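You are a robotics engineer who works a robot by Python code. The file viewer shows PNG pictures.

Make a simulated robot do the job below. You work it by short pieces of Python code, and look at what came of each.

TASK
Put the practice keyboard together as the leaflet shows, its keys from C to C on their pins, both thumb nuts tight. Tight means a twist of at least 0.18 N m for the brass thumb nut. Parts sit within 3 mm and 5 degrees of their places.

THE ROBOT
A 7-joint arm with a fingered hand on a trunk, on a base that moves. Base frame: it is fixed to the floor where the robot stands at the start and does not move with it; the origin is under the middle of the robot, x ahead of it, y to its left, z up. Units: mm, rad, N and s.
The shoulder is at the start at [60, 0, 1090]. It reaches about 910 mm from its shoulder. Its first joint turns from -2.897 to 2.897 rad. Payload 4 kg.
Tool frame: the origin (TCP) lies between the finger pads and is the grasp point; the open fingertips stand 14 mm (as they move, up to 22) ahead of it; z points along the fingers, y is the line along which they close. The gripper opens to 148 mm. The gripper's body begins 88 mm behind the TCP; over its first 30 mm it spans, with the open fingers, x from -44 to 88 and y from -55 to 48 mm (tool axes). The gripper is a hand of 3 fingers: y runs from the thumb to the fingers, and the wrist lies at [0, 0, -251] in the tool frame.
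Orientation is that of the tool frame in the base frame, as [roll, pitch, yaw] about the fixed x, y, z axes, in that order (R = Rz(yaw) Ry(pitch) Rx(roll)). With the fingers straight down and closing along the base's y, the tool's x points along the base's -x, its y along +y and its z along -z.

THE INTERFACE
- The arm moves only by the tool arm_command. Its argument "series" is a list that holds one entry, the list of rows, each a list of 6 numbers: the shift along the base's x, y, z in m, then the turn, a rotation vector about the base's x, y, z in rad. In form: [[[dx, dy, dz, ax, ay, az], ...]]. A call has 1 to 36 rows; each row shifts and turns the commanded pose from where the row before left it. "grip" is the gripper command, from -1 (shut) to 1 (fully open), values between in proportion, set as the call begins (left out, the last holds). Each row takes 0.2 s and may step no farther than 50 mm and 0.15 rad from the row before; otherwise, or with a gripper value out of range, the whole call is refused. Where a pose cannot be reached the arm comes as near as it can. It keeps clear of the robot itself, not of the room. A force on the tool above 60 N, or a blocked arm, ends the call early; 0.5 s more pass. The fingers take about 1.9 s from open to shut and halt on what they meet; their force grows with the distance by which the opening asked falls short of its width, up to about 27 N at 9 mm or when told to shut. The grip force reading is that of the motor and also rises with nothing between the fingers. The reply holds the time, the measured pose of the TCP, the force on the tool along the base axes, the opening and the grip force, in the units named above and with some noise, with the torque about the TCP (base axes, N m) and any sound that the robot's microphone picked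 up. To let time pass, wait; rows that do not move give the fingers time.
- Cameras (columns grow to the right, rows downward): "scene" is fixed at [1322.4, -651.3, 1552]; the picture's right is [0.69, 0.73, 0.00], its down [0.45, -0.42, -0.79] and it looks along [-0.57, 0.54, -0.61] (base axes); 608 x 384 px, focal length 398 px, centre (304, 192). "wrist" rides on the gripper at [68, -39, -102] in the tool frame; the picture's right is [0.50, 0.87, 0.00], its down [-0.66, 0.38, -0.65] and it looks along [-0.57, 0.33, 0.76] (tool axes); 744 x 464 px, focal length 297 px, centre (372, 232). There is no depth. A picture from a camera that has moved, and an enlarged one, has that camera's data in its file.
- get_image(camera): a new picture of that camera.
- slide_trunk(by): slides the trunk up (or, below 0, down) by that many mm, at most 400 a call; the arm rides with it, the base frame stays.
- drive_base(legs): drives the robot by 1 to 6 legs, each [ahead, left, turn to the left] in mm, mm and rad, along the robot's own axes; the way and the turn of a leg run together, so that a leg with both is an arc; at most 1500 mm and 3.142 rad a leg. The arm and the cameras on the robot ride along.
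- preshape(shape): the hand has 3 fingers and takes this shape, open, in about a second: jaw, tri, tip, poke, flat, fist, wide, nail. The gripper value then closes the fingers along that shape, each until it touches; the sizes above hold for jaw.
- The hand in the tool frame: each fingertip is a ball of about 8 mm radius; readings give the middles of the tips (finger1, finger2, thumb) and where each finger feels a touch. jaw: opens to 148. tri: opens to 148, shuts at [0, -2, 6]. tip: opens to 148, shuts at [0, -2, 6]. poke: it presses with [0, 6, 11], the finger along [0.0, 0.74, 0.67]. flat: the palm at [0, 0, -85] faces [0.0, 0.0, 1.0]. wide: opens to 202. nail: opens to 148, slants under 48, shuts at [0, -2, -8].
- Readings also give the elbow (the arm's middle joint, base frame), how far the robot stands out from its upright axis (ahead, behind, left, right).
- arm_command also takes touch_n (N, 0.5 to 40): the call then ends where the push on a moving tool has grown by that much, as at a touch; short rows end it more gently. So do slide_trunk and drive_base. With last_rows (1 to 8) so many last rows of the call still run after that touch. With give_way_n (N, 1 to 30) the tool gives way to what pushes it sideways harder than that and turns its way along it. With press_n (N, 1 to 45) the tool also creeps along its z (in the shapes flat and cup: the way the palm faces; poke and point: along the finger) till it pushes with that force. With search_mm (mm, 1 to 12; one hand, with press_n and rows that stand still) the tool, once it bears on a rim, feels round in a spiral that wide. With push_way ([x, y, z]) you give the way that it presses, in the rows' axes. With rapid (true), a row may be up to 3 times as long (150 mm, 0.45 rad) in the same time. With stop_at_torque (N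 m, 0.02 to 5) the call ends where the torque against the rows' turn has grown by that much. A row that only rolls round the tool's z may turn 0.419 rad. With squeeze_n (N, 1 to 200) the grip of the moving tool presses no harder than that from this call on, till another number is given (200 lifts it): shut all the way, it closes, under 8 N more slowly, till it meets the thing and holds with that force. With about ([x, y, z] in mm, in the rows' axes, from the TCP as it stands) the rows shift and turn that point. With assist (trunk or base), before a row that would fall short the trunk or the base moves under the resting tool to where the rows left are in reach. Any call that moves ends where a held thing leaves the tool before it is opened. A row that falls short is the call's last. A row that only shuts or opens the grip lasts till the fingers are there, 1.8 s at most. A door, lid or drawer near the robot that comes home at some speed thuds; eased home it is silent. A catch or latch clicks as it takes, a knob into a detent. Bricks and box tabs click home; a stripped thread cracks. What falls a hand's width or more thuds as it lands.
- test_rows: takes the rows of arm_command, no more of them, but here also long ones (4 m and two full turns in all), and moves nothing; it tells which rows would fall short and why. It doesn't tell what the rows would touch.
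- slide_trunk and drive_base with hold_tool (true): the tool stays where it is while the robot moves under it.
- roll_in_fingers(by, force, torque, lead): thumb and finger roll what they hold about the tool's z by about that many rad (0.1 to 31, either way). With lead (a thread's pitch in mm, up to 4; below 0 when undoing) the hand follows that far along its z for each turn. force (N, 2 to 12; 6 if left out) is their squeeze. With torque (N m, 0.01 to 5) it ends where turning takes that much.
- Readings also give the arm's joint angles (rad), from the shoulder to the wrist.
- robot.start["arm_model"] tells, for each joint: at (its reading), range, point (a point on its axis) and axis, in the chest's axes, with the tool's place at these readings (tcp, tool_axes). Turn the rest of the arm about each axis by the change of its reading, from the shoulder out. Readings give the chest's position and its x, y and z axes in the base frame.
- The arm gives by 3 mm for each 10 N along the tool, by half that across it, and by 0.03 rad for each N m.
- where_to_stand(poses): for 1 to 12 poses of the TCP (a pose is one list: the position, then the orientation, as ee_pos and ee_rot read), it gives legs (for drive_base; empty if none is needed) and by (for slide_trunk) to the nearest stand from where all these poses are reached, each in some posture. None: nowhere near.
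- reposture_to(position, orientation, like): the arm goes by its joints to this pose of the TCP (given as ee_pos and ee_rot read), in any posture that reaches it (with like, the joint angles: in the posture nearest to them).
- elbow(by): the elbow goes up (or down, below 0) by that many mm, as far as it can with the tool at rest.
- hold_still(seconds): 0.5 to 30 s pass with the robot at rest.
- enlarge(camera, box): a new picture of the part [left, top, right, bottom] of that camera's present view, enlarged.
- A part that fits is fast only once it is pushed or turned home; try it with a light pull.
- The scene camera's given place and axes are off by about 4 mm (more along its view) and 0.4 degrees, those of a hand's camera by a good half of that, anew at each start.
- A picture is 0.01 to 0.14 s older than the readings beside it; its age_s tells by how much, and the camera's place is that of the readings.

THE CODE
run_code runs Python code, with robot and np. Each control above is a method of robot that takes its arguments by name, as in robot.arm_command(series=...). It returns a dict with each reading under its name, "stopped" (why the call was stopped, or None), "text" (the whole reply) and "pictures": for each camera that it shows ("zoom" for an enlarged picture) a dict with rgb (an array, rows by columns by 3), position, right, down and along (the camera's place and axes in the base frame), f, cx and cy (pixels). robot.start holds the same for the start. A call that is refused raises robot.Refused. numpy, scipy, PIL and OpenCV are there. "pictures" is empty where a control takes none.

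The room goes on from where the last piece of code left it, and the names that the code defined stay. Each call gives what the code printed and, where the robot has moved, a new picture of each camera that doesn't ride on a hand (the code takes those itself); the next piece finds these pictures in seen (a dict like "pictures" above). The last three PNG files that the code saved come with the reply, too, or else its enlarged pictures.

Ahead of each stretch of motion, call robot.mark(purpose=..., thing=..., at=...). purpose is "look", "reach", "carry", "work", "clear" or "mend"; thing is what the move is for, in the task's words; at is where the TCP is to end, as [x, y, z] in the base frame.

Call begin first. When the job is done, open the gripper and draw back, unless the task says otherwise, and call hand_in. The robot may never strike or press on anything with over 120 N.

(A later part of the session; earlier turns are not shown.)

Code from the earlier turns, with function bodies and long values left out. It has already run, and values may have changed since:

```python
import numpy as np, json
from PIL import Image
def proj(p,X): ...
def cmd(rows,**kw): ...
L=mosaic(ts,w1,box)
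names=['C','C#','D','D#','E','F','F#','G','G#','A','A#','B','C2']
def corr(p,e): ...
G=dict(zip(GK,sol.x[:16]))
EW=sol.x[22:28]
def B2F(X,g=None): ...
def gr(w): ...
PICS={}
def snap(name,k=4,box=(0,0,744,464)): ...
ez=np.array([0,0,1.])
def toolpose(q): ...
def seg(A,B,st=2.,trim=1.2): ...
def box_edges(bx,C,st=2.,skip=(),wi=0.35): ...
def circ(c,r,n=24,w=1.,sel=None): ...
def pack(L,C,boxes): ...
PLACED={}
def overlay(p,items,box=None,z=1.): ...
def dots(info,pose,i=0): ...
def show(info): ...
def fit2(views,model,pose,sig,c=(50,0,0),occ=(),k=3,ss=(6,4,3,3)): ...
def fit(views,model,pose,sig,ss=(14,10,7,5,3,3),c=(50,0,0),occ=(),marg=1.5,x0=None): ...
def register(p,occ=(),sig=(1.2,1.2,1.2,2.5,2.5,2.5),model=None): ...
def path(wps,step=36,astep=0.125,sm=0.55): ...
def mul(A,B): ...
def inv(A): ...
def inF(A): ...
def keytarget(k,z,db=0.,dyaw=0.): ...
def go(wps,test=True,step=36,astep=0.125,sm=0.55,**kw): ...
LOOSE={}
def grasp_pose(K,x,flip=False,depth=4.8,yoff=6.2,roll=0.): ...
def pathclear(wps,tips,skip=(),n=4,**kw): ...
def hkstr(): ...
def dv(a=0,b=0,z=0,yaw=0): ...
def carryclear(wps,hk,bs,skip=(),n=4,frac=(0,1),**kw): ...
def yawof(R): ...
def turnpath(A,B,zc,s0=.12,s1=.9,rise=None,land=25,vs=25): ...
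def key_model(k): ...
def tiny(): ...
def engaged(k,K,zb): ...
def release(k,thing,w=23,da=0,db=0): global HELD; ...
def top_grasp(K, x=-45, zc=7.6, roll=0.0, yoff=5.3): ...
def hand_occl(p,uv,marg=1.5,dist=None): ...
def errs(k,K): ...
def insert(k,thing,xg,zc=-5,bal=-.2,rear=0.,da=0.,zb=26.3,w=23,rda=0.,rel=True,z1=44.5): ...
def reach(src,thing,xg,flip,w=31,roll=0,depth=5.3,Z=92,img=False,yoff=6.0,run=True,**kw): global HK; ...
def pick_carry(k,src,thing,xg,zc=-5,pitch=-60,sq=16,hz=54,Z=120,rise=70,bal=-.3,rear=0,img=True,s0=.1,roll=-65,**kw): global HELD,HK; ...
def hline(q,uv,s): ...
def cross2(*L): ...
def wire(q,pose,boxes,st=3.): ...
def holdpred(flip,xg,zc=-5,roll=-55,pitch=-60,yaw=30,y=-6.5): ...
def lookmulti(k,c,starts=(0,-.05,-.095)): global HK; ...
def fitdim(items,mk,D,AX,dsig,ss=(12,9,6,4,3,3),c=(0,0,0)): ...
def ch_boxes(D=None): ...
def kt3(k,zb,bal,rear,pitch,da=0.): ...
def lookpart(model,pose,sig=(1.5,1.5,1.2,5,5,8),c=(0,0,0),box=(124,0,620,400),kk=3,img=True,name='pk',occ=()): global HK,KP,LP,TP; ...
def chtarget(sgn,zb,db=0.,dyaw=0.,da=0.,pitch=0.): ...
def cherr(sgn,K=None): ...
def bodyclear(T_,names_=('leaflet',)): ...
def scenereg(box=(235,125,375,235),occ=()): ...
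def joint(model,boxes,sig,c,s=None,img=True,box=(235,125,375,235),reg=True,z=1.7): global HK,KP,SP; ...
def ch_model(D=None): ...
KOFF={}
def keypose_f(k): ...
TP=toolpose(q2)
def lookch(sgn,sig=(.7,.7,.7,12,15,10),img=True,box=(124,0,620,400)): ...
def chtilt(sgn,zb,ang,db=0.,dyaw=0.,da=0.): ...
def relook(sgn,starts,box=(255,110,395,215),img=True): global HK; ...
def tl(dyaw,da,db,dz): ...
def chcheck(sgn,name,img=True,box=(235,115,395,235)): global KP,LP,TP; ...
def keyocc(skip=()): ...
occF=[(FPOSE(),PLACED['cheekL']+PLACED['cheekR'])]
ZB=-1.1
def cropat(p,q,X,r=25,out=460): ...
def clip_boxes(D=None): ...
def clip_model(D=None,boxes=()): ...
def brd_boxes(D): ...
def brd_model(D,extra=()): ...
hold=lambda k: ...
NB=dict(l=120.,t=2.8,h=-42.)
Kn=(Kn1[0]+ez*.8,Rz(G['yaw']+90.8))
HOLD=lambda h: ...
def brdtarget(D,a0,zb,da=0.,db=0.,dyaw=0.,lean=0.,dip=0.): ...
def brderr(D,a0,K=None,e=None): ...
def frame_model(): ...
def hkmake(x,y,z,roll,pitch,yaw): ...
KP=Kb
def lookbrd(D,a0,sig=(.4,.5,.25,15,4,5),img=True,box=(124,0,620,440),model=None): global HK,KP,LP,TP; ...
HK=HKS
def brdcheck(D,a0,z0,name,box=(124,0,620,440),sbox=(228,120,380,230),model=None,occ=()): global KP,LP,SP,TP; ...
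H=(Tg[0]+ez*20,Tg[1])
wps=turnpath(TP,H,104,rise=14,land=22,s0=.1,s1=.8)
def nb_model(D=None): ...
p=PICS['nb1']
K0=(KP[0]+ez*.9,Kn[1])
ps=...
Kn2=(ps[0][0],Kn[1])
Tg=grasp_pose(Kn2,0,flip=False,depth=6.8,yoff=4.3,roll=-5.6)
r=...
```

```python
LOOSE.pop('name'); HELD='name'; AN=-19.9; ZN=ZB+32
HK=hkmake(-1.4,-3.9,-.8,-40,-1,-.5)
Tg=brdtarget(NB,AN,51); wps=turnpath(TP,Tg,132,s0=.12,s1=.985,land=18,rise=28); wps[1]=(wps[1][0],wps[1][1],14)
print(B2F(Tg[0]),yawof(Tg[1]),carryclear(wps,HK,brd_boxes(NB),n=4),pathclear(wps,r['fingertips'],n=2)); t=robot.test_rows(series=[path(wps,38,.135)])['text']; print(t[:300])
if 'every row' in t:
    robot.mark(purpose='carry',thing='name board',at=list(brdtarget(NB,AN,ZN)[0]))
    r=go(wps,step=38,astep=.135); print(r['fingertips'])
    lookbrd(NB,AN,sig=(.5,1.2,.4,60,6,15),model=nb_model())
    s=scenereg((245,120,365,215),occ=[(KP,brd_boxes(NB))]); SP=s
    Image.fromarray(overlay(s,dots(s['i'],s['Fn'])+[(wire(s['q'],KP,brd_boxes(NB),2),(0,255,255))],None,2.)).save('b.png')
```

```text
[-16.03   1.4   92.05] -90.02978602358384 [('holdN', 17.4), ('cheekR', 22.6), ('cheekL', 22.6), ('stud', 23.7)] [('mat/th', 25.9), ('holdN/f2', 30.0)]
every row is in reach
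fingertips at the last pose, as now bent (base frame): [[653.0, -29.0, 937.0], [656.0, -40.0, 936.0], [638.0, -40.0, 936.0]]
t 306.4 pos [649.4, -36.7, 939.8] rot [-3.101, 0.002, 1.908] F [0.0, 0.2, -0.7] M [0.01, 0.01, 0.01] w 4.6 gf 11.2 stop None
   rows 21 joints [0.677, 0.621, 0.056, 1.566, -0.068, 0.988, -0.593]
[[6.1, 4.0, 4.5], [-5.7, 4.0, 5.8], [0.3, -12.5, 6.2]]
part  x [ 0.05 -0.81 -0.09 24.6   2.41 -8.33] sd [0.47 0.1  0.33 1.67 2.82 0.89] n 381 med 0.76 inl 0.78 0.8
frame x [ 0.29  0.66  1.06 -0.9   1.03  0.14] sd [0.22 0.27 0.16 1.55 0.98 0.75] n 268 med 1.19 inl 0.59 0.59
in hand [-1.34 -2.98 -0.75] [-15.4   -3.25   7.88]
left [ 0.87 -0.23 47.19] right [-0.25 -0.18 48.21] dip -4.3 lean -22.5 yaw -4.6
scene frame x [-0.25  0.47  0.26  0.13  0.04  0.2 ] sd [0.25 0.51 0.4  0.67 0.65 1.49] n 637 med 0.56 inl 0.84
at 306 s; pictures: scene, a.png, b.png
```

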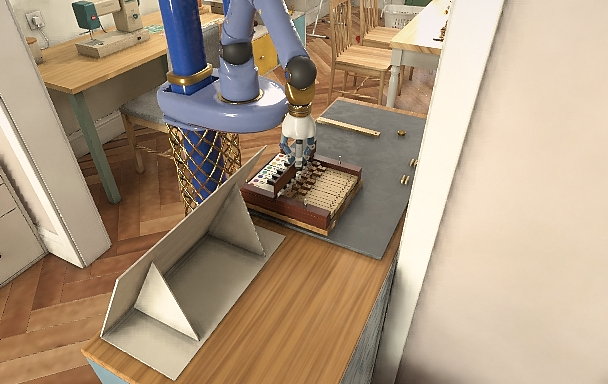

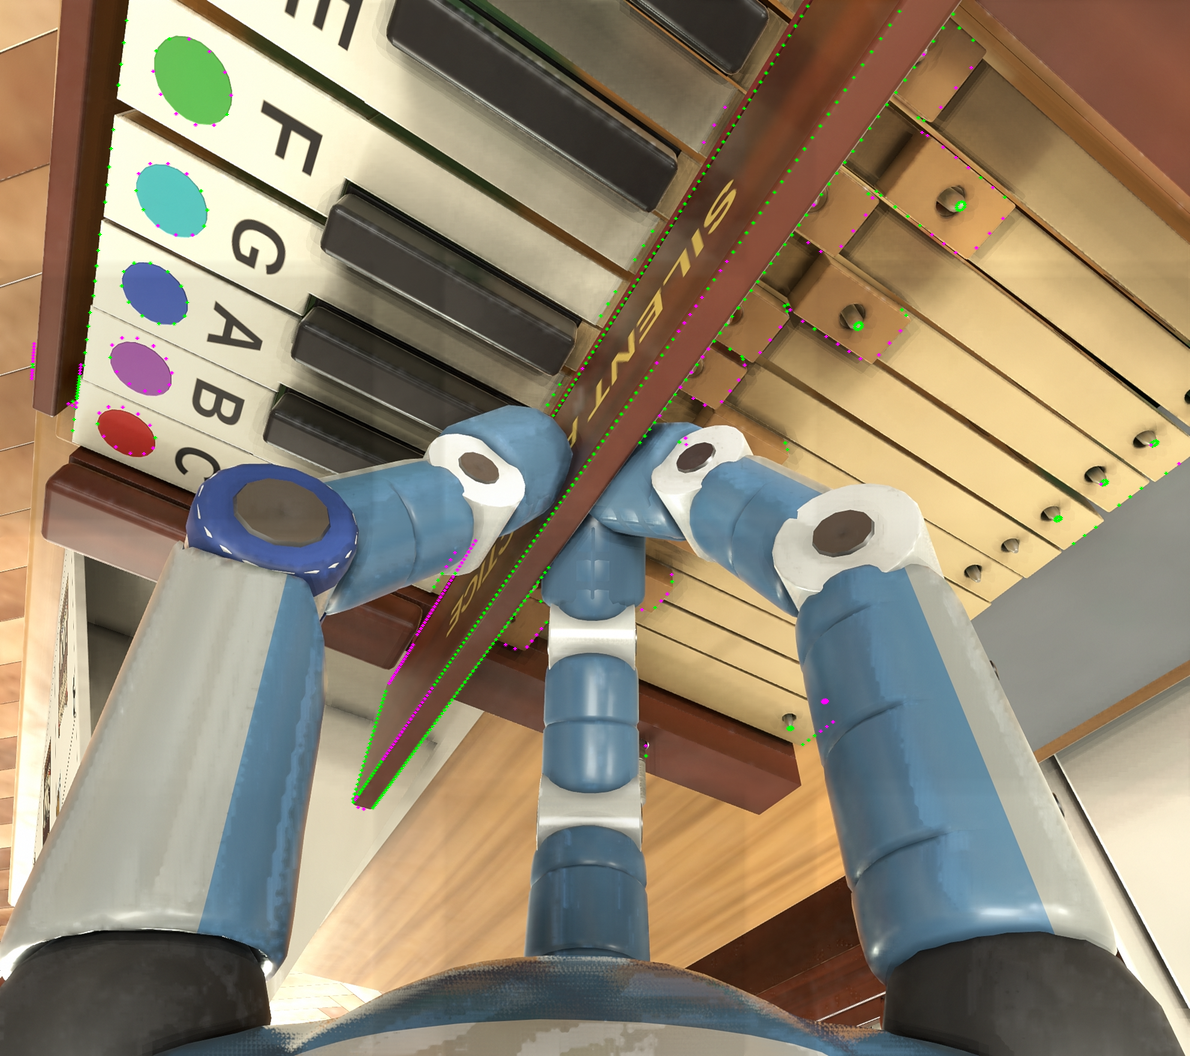

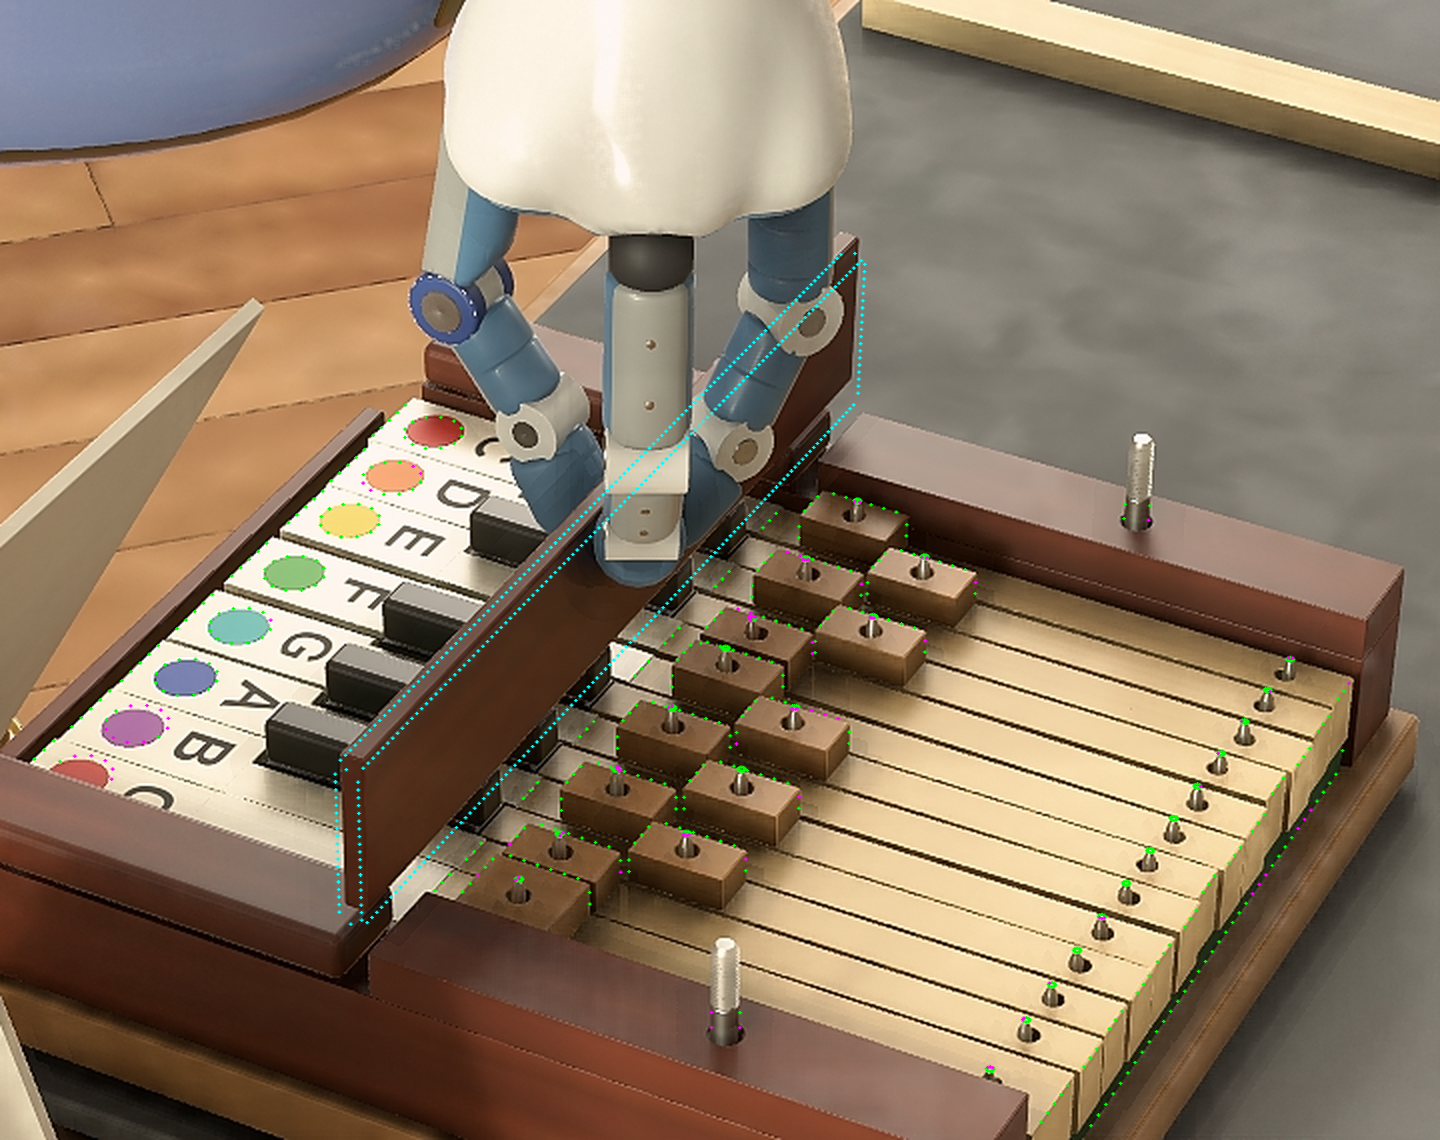

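```python
s=SP
g=lambda im:(255*(im/255.)**.6).astype(np.uint8)
Image.fromarray(np.hstack([g(overlay(s,[],(130,360,260,510),5.4)),g(overlay(s,[],(350,100,480,250),5.4))])).save('b.png')
for k in names:
    K,i=fit([(s,s['q'])],key_model(k),keytarget(k,28),(.7,.7,.1,3,1,8),ss=(8,6,4,3),c=(0,0,0),occ=keyocc([k])+occF+[(KP,brd_boxes(NB))]); 
    b,rr,rot=errs(k,K); KOFF[k]=(float(np.clip(b[0],-.85,.85)),float(np.clip(b[1],-.9,.9)),float(np.clip(rr[1],-.9,.9))); PLACED[k]=K
print({k:np.round(v,2).tolist() for k,v in KOFF.items()})
K1,i1=fit2([(s,s['q'])],nb_model(),KP,(1.5,1.5,2,25,15,8),c=(0,0,-6)); print(show(i1)); brderr(NB,AN,K1)
Image.fromarray(overlay(s,dots(i1,K1),(100,80,500,520),2.5)).save('a.png')
```

```text
{'C': [-0.61, -0.24, -0.8], 'C#': [-0.25, -0.47, -0.9], 'D': [0.64, 0.08, -0.9], 'D#': [-0.49, -0.07, -0.54], 'E': [0.72, 0.44, -0.9], 'F': [0.72, -0.6, -0.9], 'F#': [-0.4, -0.05, 0.1], 'G': [0.63, -0.9, 0.49], 'G#': [0.51, -0.87, -0.59], 'A': [0.68, -0.9, 0.41], 'A#': [0.27, -0.34, 0.36], 'B': [0.51, -0.64, 0.27], 'C2': [-0.12, -0.16, 0.06]}
x [ 1.74  0.99  3.37 16.05 -5.53 13.6 ] sd [1.13 0.65 0.93 3.83 2.67 1.42] n 526 med 0.62 inl 0.82
left [-2.23  1.73 51.31] right [-0.12  1.78 50.91] dip 1.5 lean -38.5 yaw 8.9
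at 306 s; pictures: b.png, a.png
```

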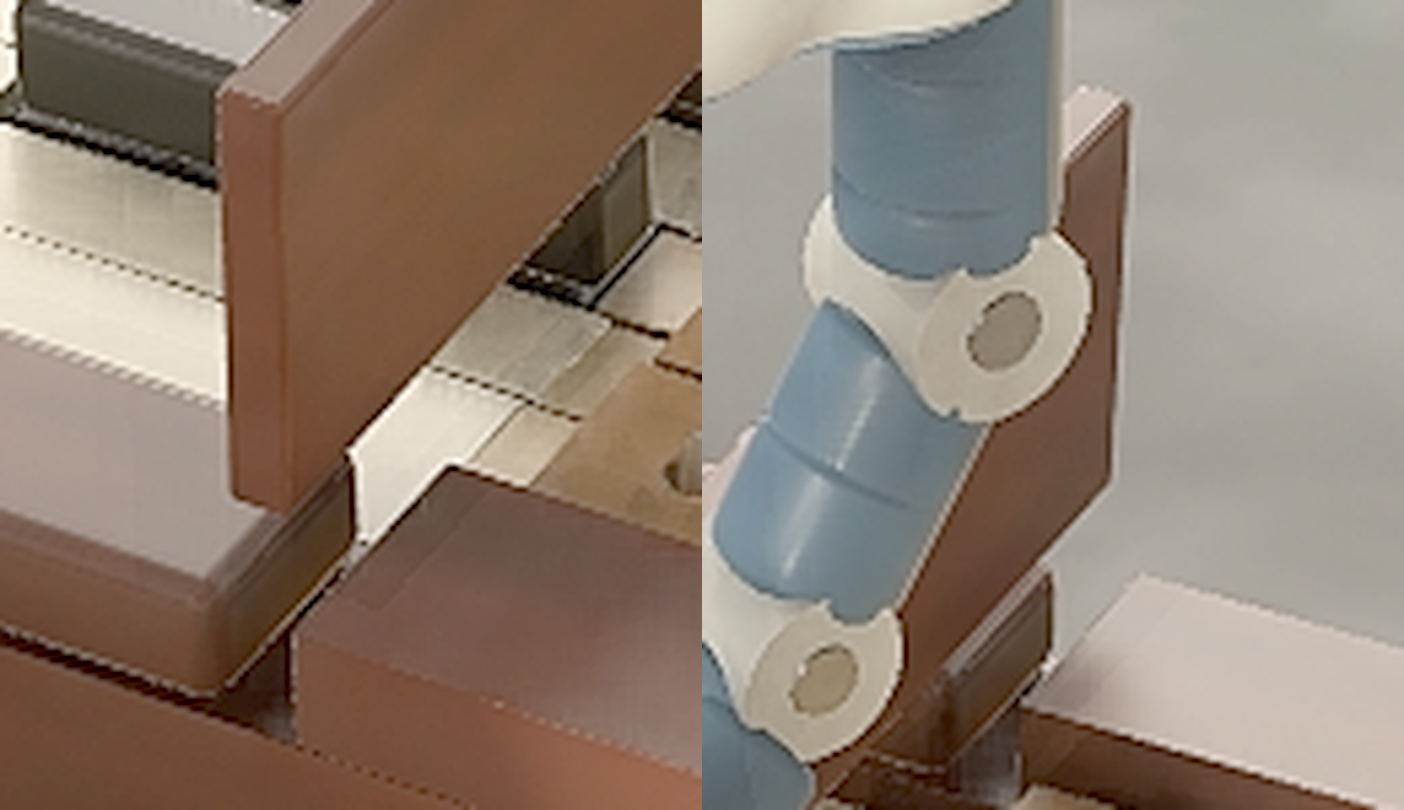

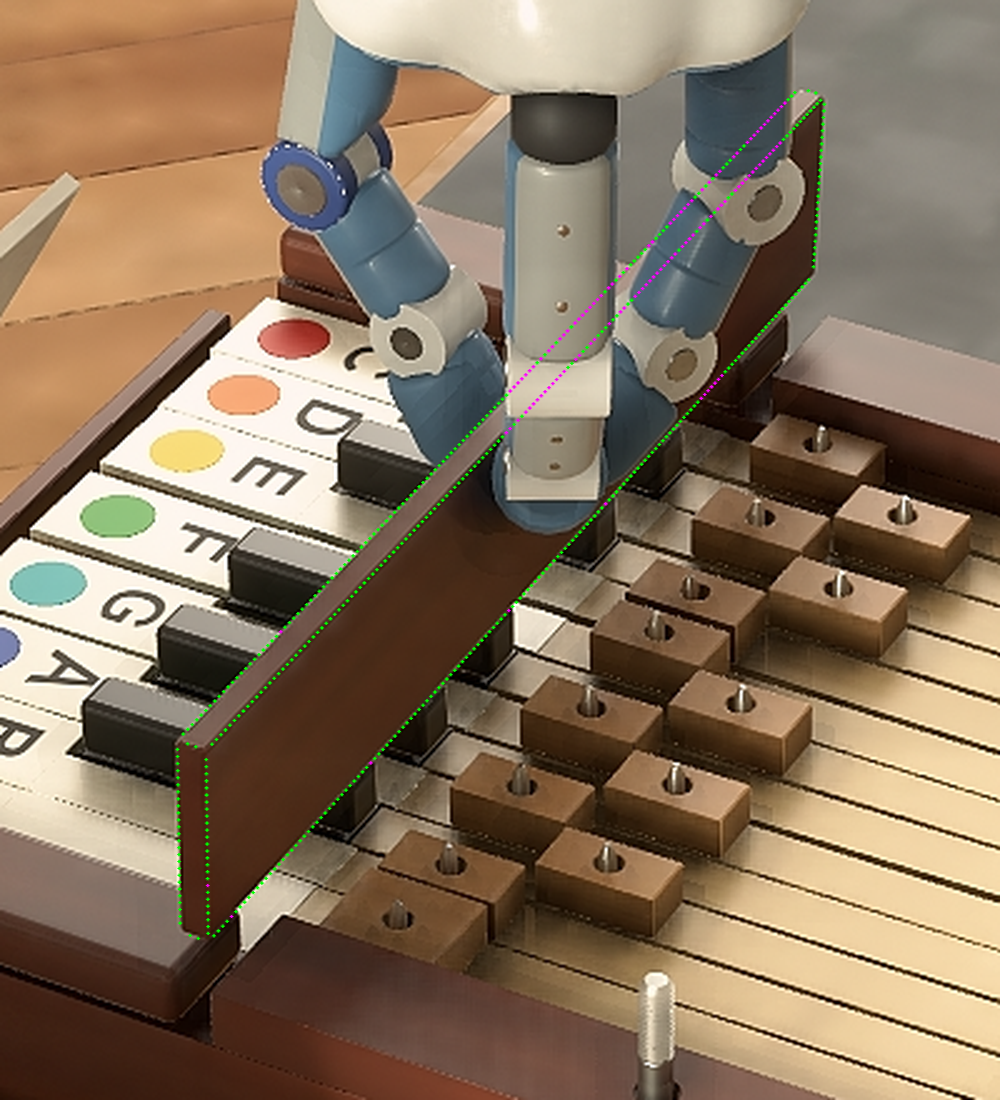

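```python
q2,inf=register(LP,occ=[(KP,brd_boxes(NB))]); print(show(inf)); TP=toolpose(q2); print(B2F(TP[0]))
hocc=[(TP,[(-50,50,-60,45,-95,-5),(-14,14,-22,14,-10,14)])]
def fitboth(D,model,K0,free=True):
    it=[dict(views=[(LP,q2),(s,s['q'])],pose=K0,sig=(3,2,3,30,15,15))]
    return fitdim(it,model,D,dict(l=(0,[1,-1]),h=(2,[1]),t=(1,[1,-1])),dict(l=1.5 if free else .01,h=1.5 if free else .01,t=.2),ss=(14,10,7,5,4,3))
Kst=((K1[0]+KP[0])/2,K1[1])
ps,NB2=fitboth(NB,nb_model,Kst); K2=ps[0]; brderr(NB2,AN,K2); HK=mul(inv(TP),K2); print(hkstr())
a=overlay(LP,[(proj(q2,K2[0]+nb_model(NB2)(K2[1].T@(q2['position']-K2[0]))[0]@K2[1].T),(0,255,0))],(560,900,900,1400),2.)
b=overlay(LP,[(proj(q2,K2[0]+nb_model(NB2)(K2[1].T@(q2['position']-K2[0]))[0]@K2[1].T),(0,255,0))],(1100,0,1620,500),2.)
Image.fromarray(np.hstack([a,b])).save('a.png'); Image.fromarray(overlay(s,[(wire(s['q'],K2,brd_boxes(NB2),2),(0,255,0))],(100,80,500,520),2.5)).save('b.png')
```

```text
x [ 0.27  0.58  0.84 -0.06  0.22 -0.3 ] sd [0.22 0.27 0.17 1.56 0.97 0.67] n 273 med 1.03 inl 0.67
[-15.74   1.34  89.08]
{'l': (118.84, 0.27), 'h': (-41.68, 0.18), 't': (2.72, 0.03)}
med 0.5398271765231463 [array([ 0.56,  0.67,  1.4 , -6.34, -8.13, -6.45])]
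left [-1.36  1.76 52.28] right [-0.88  1.81 50.01] dip 9.5 lean -32.2 yaw 2.3
in hand [ 0.06 -4.08 -3.57] [-6.48 11.25  1.13]
at 306 s; pictures: a.png, b.png
```

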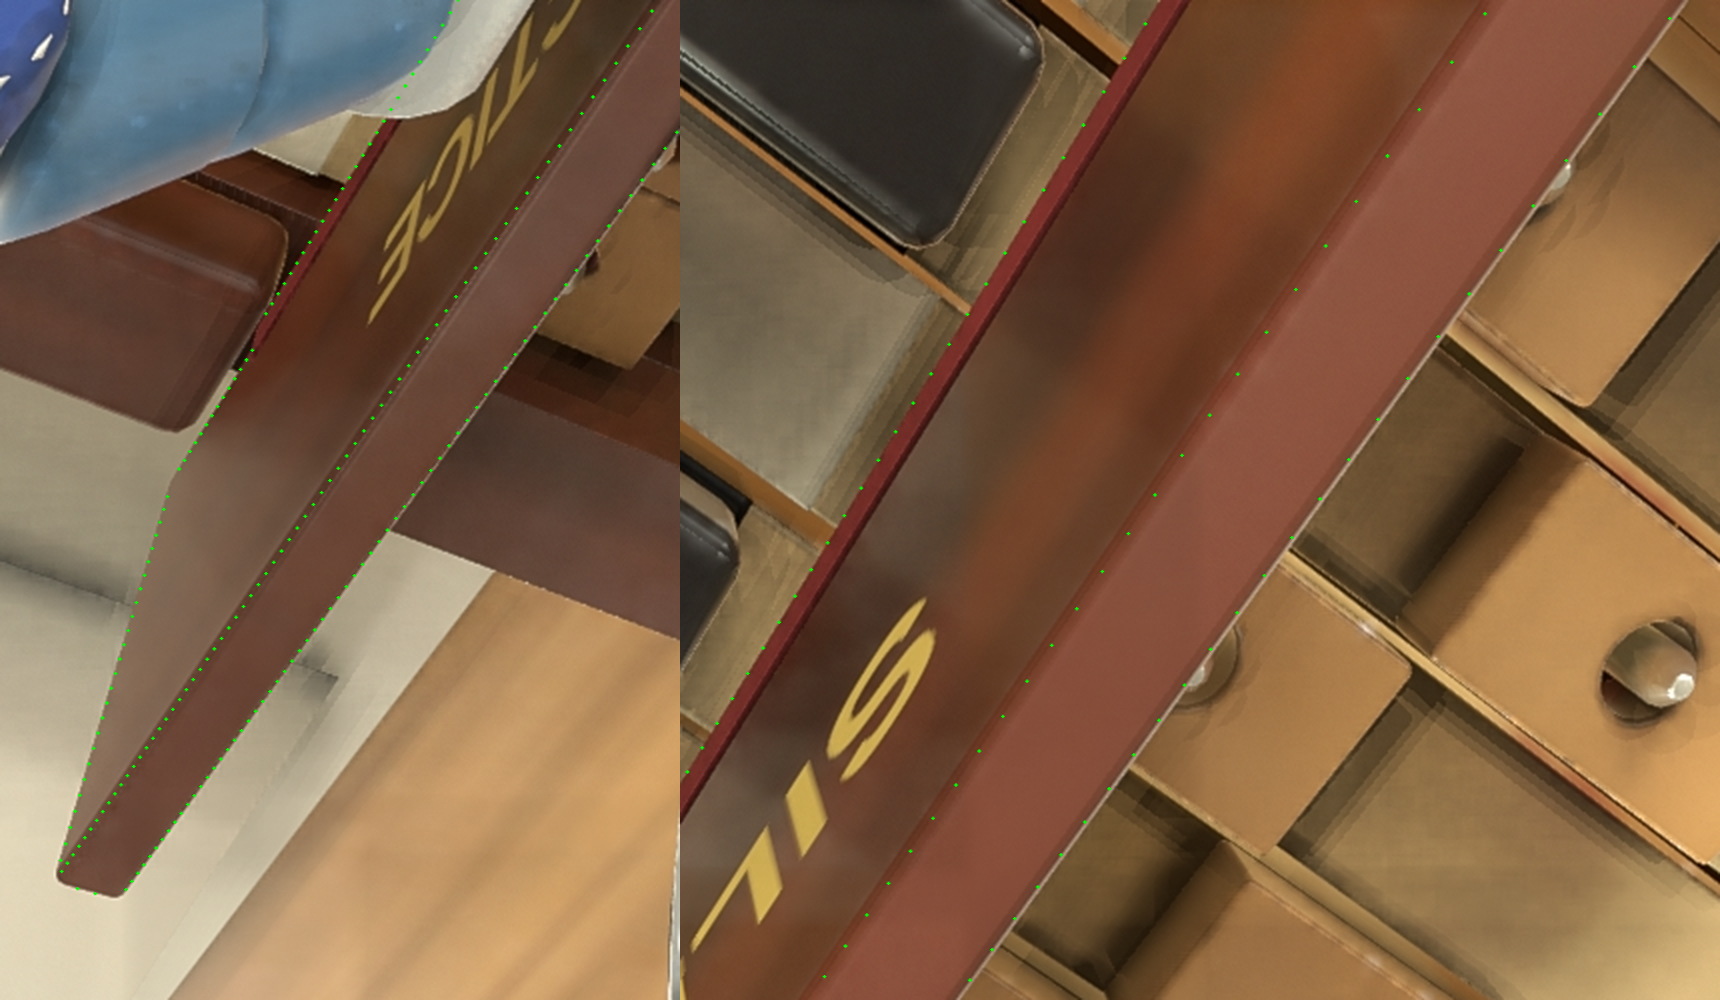

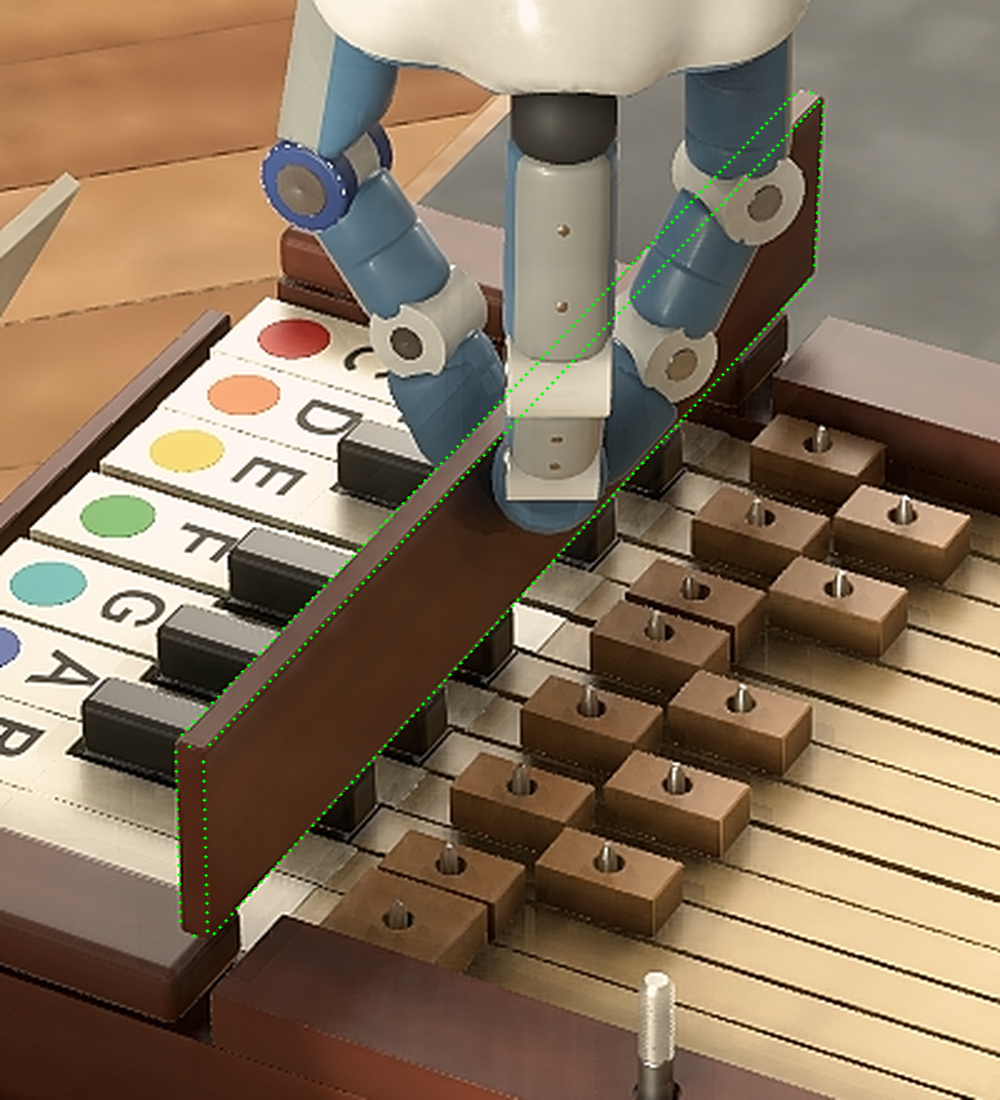

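```python
NB.update(l=118.9,h=-41.7,t=2.75); KP=K2; HK=mul(inv(TP),KP)
Tg=brdtarget(NB,AN,45.2,da=-.1,db=.2,dyaw=.002,lean=-.005)
r=go([TP,(Tg[0]+ez*2,Tg[1]),Tg],step=3,astep=.03,touch_n=3)
def jointbrd(D,a0,model,sig=(1,1,1,20,10,8),sbox=(245,120,365,215),img=False,occ=()):
    global TP,HK,KP,LP,SP
    p=snap('h',4,(124,0,620,440)); LP=p; q=corr(p,EW)
    K,ik=fit2([(p,q)],model,mul(toolpose(q),HK),(.2,.7,.2,sig[3],3,5),c=(0,0,-6)); hk=mul(inv(toolpose(q)),K)
    q2,inf=register(p,occ=[(K,brd_boxes(D))]); TP=toolpose(q2); K=mul(TP,hk); print('frame',show(inf)); print('wrist',end=' '); brderr(D,a0,K)
    s=scenereg(sbox,occ=[(K,brd_boxes(D))]); SP=s
    K,i=fit([(p,q2),(s,s['q'])],model,K,sig,ss=(10,7,5,4,3),c=(0,0,-6),occ=occ); print(show(i)); KP=K; HK=mul(inv(TP),K); print(hkstr())
    if img: Image.fromarray(overlay(s,dots(i,K,1),(100,80,560,560),2.3)).save('b.png')
    else: tiny()
    return brderr(D,a0)
jointbrd(NB,AN,nb_model(),occ=occF)
```

```text
t 307.7 pos [650.7, -37.8, 936.4] rot [-3.127, 0.01, 1.908] F [0.0, 0.3, -0.3] M [-0.01, 0.03, 0.0] w 4.6 gf 11.3 stop None
   rows 4 joints [0.686, 0.618, 0.059, 1.587, -0.063, 0.946, -0.602]
frame x [-0.44  0.08  0.9  -1.03  0.93  0.36] sd [0.21 0.26 0.15 1.48 0.95 0.66] n 260 med 0.92 inl 0.66
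wrist left [ 0.64 -1.2  47.33] right [ 1.26 -1.15 46.43] dip 3.7 lean -10.1 yaw 2.7
scene frame x [-0.26  0.57  0.23  0.11  0.03  0.81] sd [0.25 0.5  0.4  0.67 0.65 1.42] n 637 med 0.43 inl 0.89
x [ 0.4   0.12  0.37 -1.19  1.55 -0.2 ] sd [0.22 0.03 0.08 0.97 1.06 0.35] n 902 med 0.49 inl 0.82
in hand [ 0.44 -4.1  -4.01] [-5.71 10.8   1.82]
left [ 0.59 -0.85 47.52] right [ 1.16 -0.81 46.99] dip 2.2 lean -8.9 yaw 2.5
at 308 s; pictures: scene, t.png
```

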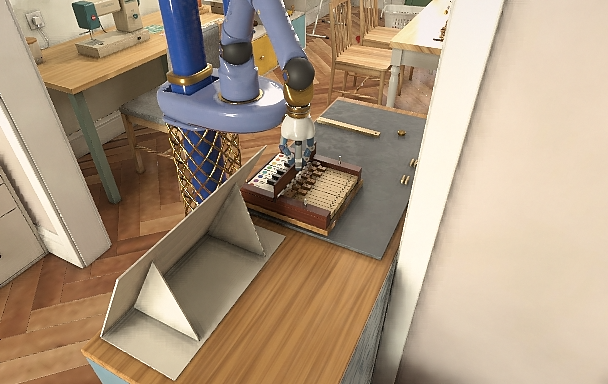

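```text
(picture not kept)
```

```python
r=cmd([dv(-.85,.5,-1.5),dv(0,0,-2.5),dv(0,0,-3.5),dv(0,0,-4),dv(0,0,-3),dv(0,0,-2.2)],touch_n=3)
jointbrd(NB,AN,nb_model(),occ=occF,img=True)
```

```text
t 309.2 pos [649.9, -36.7, 919.5] rot [-3.127, 0.01, 1.908] F [-0.3, -0.4, 1.0] M [-0.01, -0.01, 0.0] w 4.6 gf 11.1 stop None
frame x [-0.45 -0.02  0.95  1.3   1.02  0.34] sd [0.15 0.19 0.13 1.21 0.81 0.61] n 305 med 0.97 inl 0.71
wrist left [ 0.72 -0.05 31.42] right [ 1.27 -0.02 31.35] dip 0.4 lean -7.6 yaw 2.4
scene frame x [-0.28  0.58  0.23  0.09  0.03  0.51] sd [0.25 0.51 0.4  0.67 0.65 1.45] n 613 med 0.45 inl 0.89
x [-0.31  0.05  0.17 -0.61 -1.77  0.68] sd [0.25 0.03 0.09 0.99 1.26 0.41] n 840 med 0.55 inl 0.78
in hand [ 0.1  -4.14 -4.25] [-7.1  12.22  0.78]
left [ 0.61 -0.3  31.8 ] right [ 1.32 -0.27 31.31] dip 2.1 lean -6.9 yaw 3.1
at 309 s; pictures: scene, b.png
```

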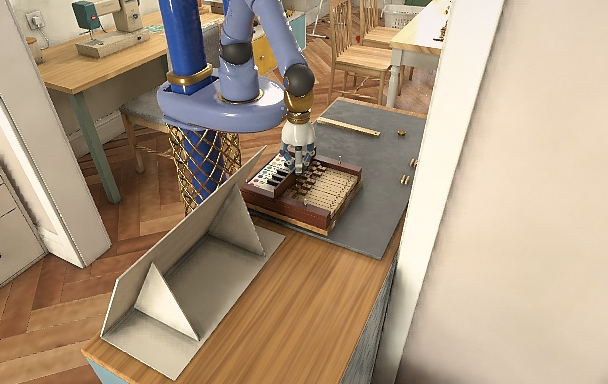

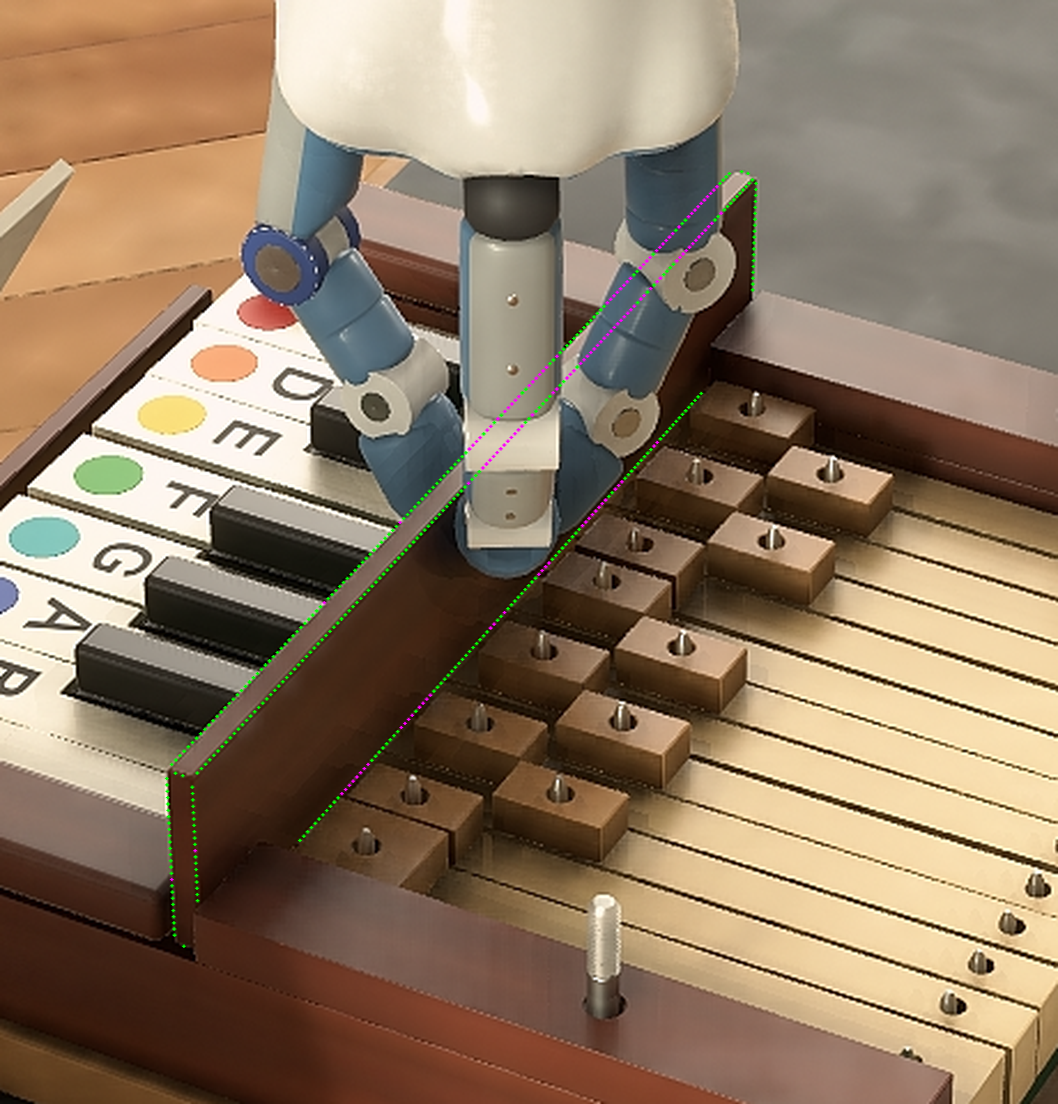

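```python
robot.mark(purpose='clear',thing='name board',at=list(TP[0]+ez*30))
r=cmd([dv(0,0,0),dv(0,0,2),dv(0,0,7),dv(0,0,10),dv(0,0,11)],grip=gr(43)); HELD=None
KNB=brdcheck(NB,AN+.5,31.4,'nameP',model=nb_model(),sbox=(235,100,400,235))
```

```text
t 311.7 pos [651.4, -37.2, 949.2] rot [-3.127, 0.01, 1.908] F [0.2, -0.6, -0.2] M [0.0, -0.01, -0.02] w 42.9 gf 0.0 stop None
frame x [-1.51  0.48  0.81  0.93  0.22  0.04] sd [0.16 0.22 0.15 1.18 0.78 0.54] n 462 med 0.86 inl 0.72
scene frame x [-0.24  0.45  0.25  0.12  0.05  0.08] sd [0.24 0.5  0.4  0.67 0.65 1.39] n 623 med 0.40 inl 0.90
x [ 0.16 -0.31  0.82  0.75  0.11  3.02] sd [0.66 0.12 0.7  1.94 5.56 1.3 ] n 404 med 0.35 inl 0.82
left [-0.05  0.16 32.2 ] right [ 0.67  0.16 32.23] dip -0.1 lean -0.7 yaw 3.0
x [-0.26 -0.09 -0.56  1.01 -1.82  0.1 ] sd [0.25 0.04 0.12 1.05 1.69 0.44] n 772 med 0.53 inl 0.80
left [ 0.03 -0.1  31.86] right [ 0.77 -0.1  31.45] dip 1.7 lean -1.8 yaw 3.1
at 312 s; pictures: scene, a.png, b.png
```

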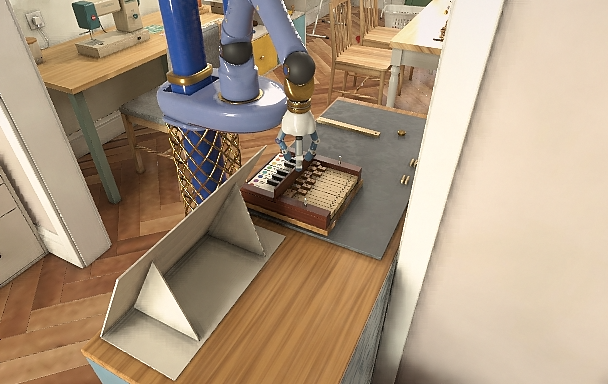

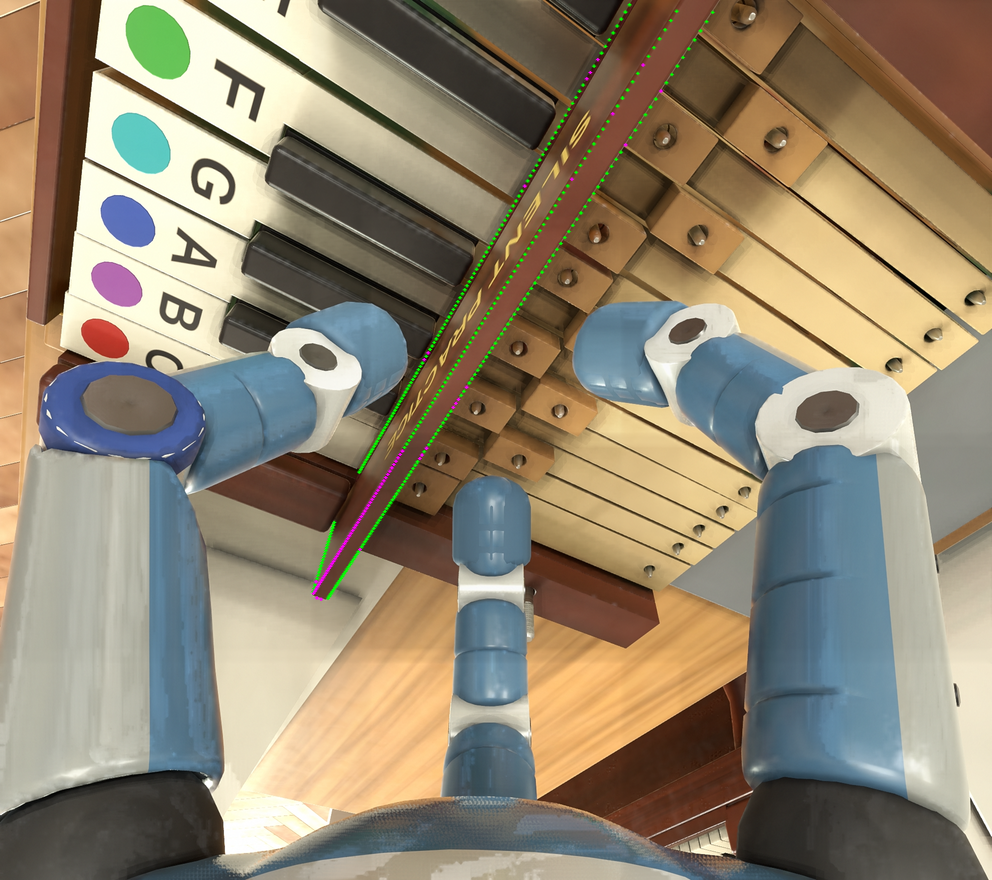

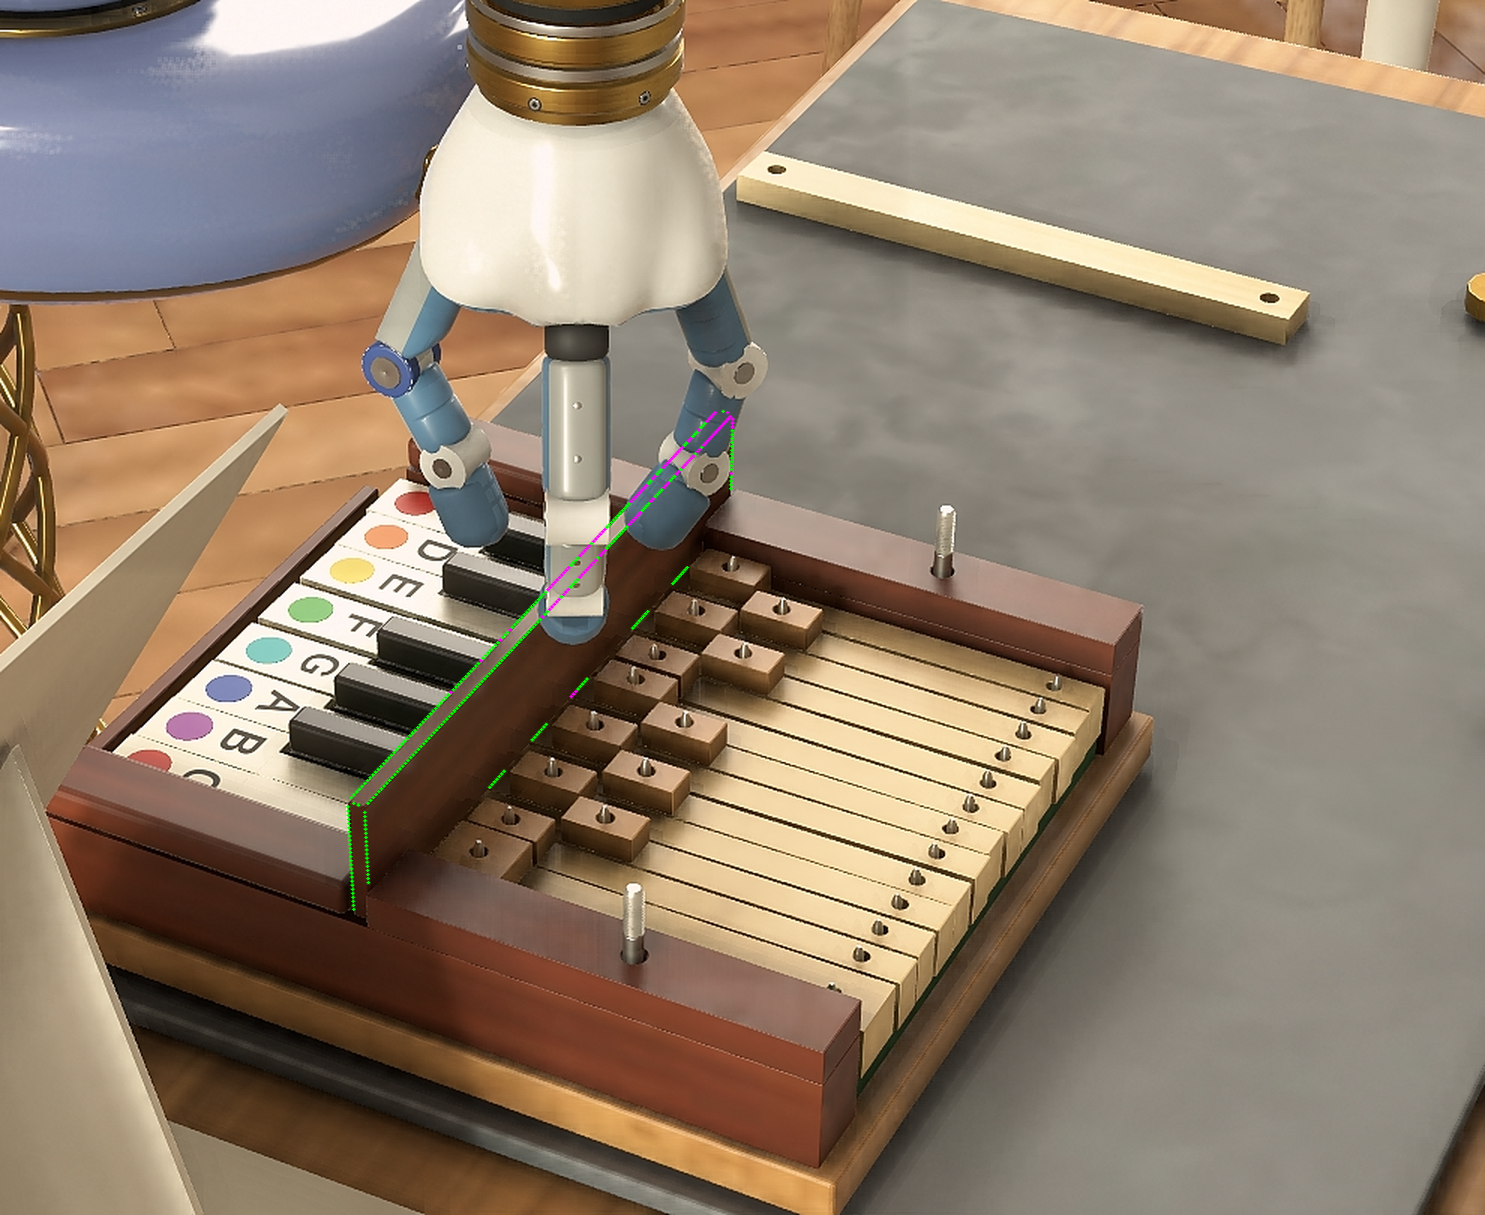

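```python
print(L['rgb'].shape)
Image.fromarray(np.asarray(L['rgb']).astype(np.uint8)[::-1,::-1]).resize((1400,int(1400*L['rgb'].shape[0]/L['rgb'].shape[1])),Image.LANCZOS).save('a.png')
RL=dict(l=119.5,w=11.,h=-12.)
def rl_boxes(D=None): D=D or RL; return [(-D['l'],D['l'],-D['w'],D['w'],D['h'],0.)]
def rl_model(D=None):
    B=rl_boxes(D)
    def f(C): return pack(box_edges(B[0],C,st=2.,wi=.4)+[circ((s_*G['bs'],0,0),3.75,32,1.5) for s_ in (1,-1)],C,B)
    return f
s=SP; pn=PICS['c2h']
ps,RL2=fitdim([dict(views=[(s,s['q0'])],pose=LOOSE['rail_'][0],sig=(3,3,.4,2,2,15))],rl_model,RL,dict(l=(0,[1,-1]),w=(1,[1,-1]),h=(2,[1])),{},ss=(14,10,7,5,3,3)); print(inF(ps[0]),inF(LOOSE['rail_'][0]))
Image.fromarray(overlay(s,[(wire(s['q0'],ps[0],rl_boxes(RL2),2),(0,255,0))],(470,80,990,260),2.7)).save('b.png')
```

```text
(1716, 1800, 3)
{'l': (120.87, 0.29), 'w': (12.0, 0.19), 'h': (-11.5, 0.21)}
med 0.048051634112922965 [array([-0.19, -0.08,  0.04, -0.02,  0.42,  1.82])]
(array([-34.86, 419.2 ,  -8.66]), array([ -0.02,   0.42, -23.89])) (array([-34.67, 419.27,  -8.7 ]), array([  0.  ,   0.  , -25.71]))
at 312 s; pictures: a.png, b.png
```

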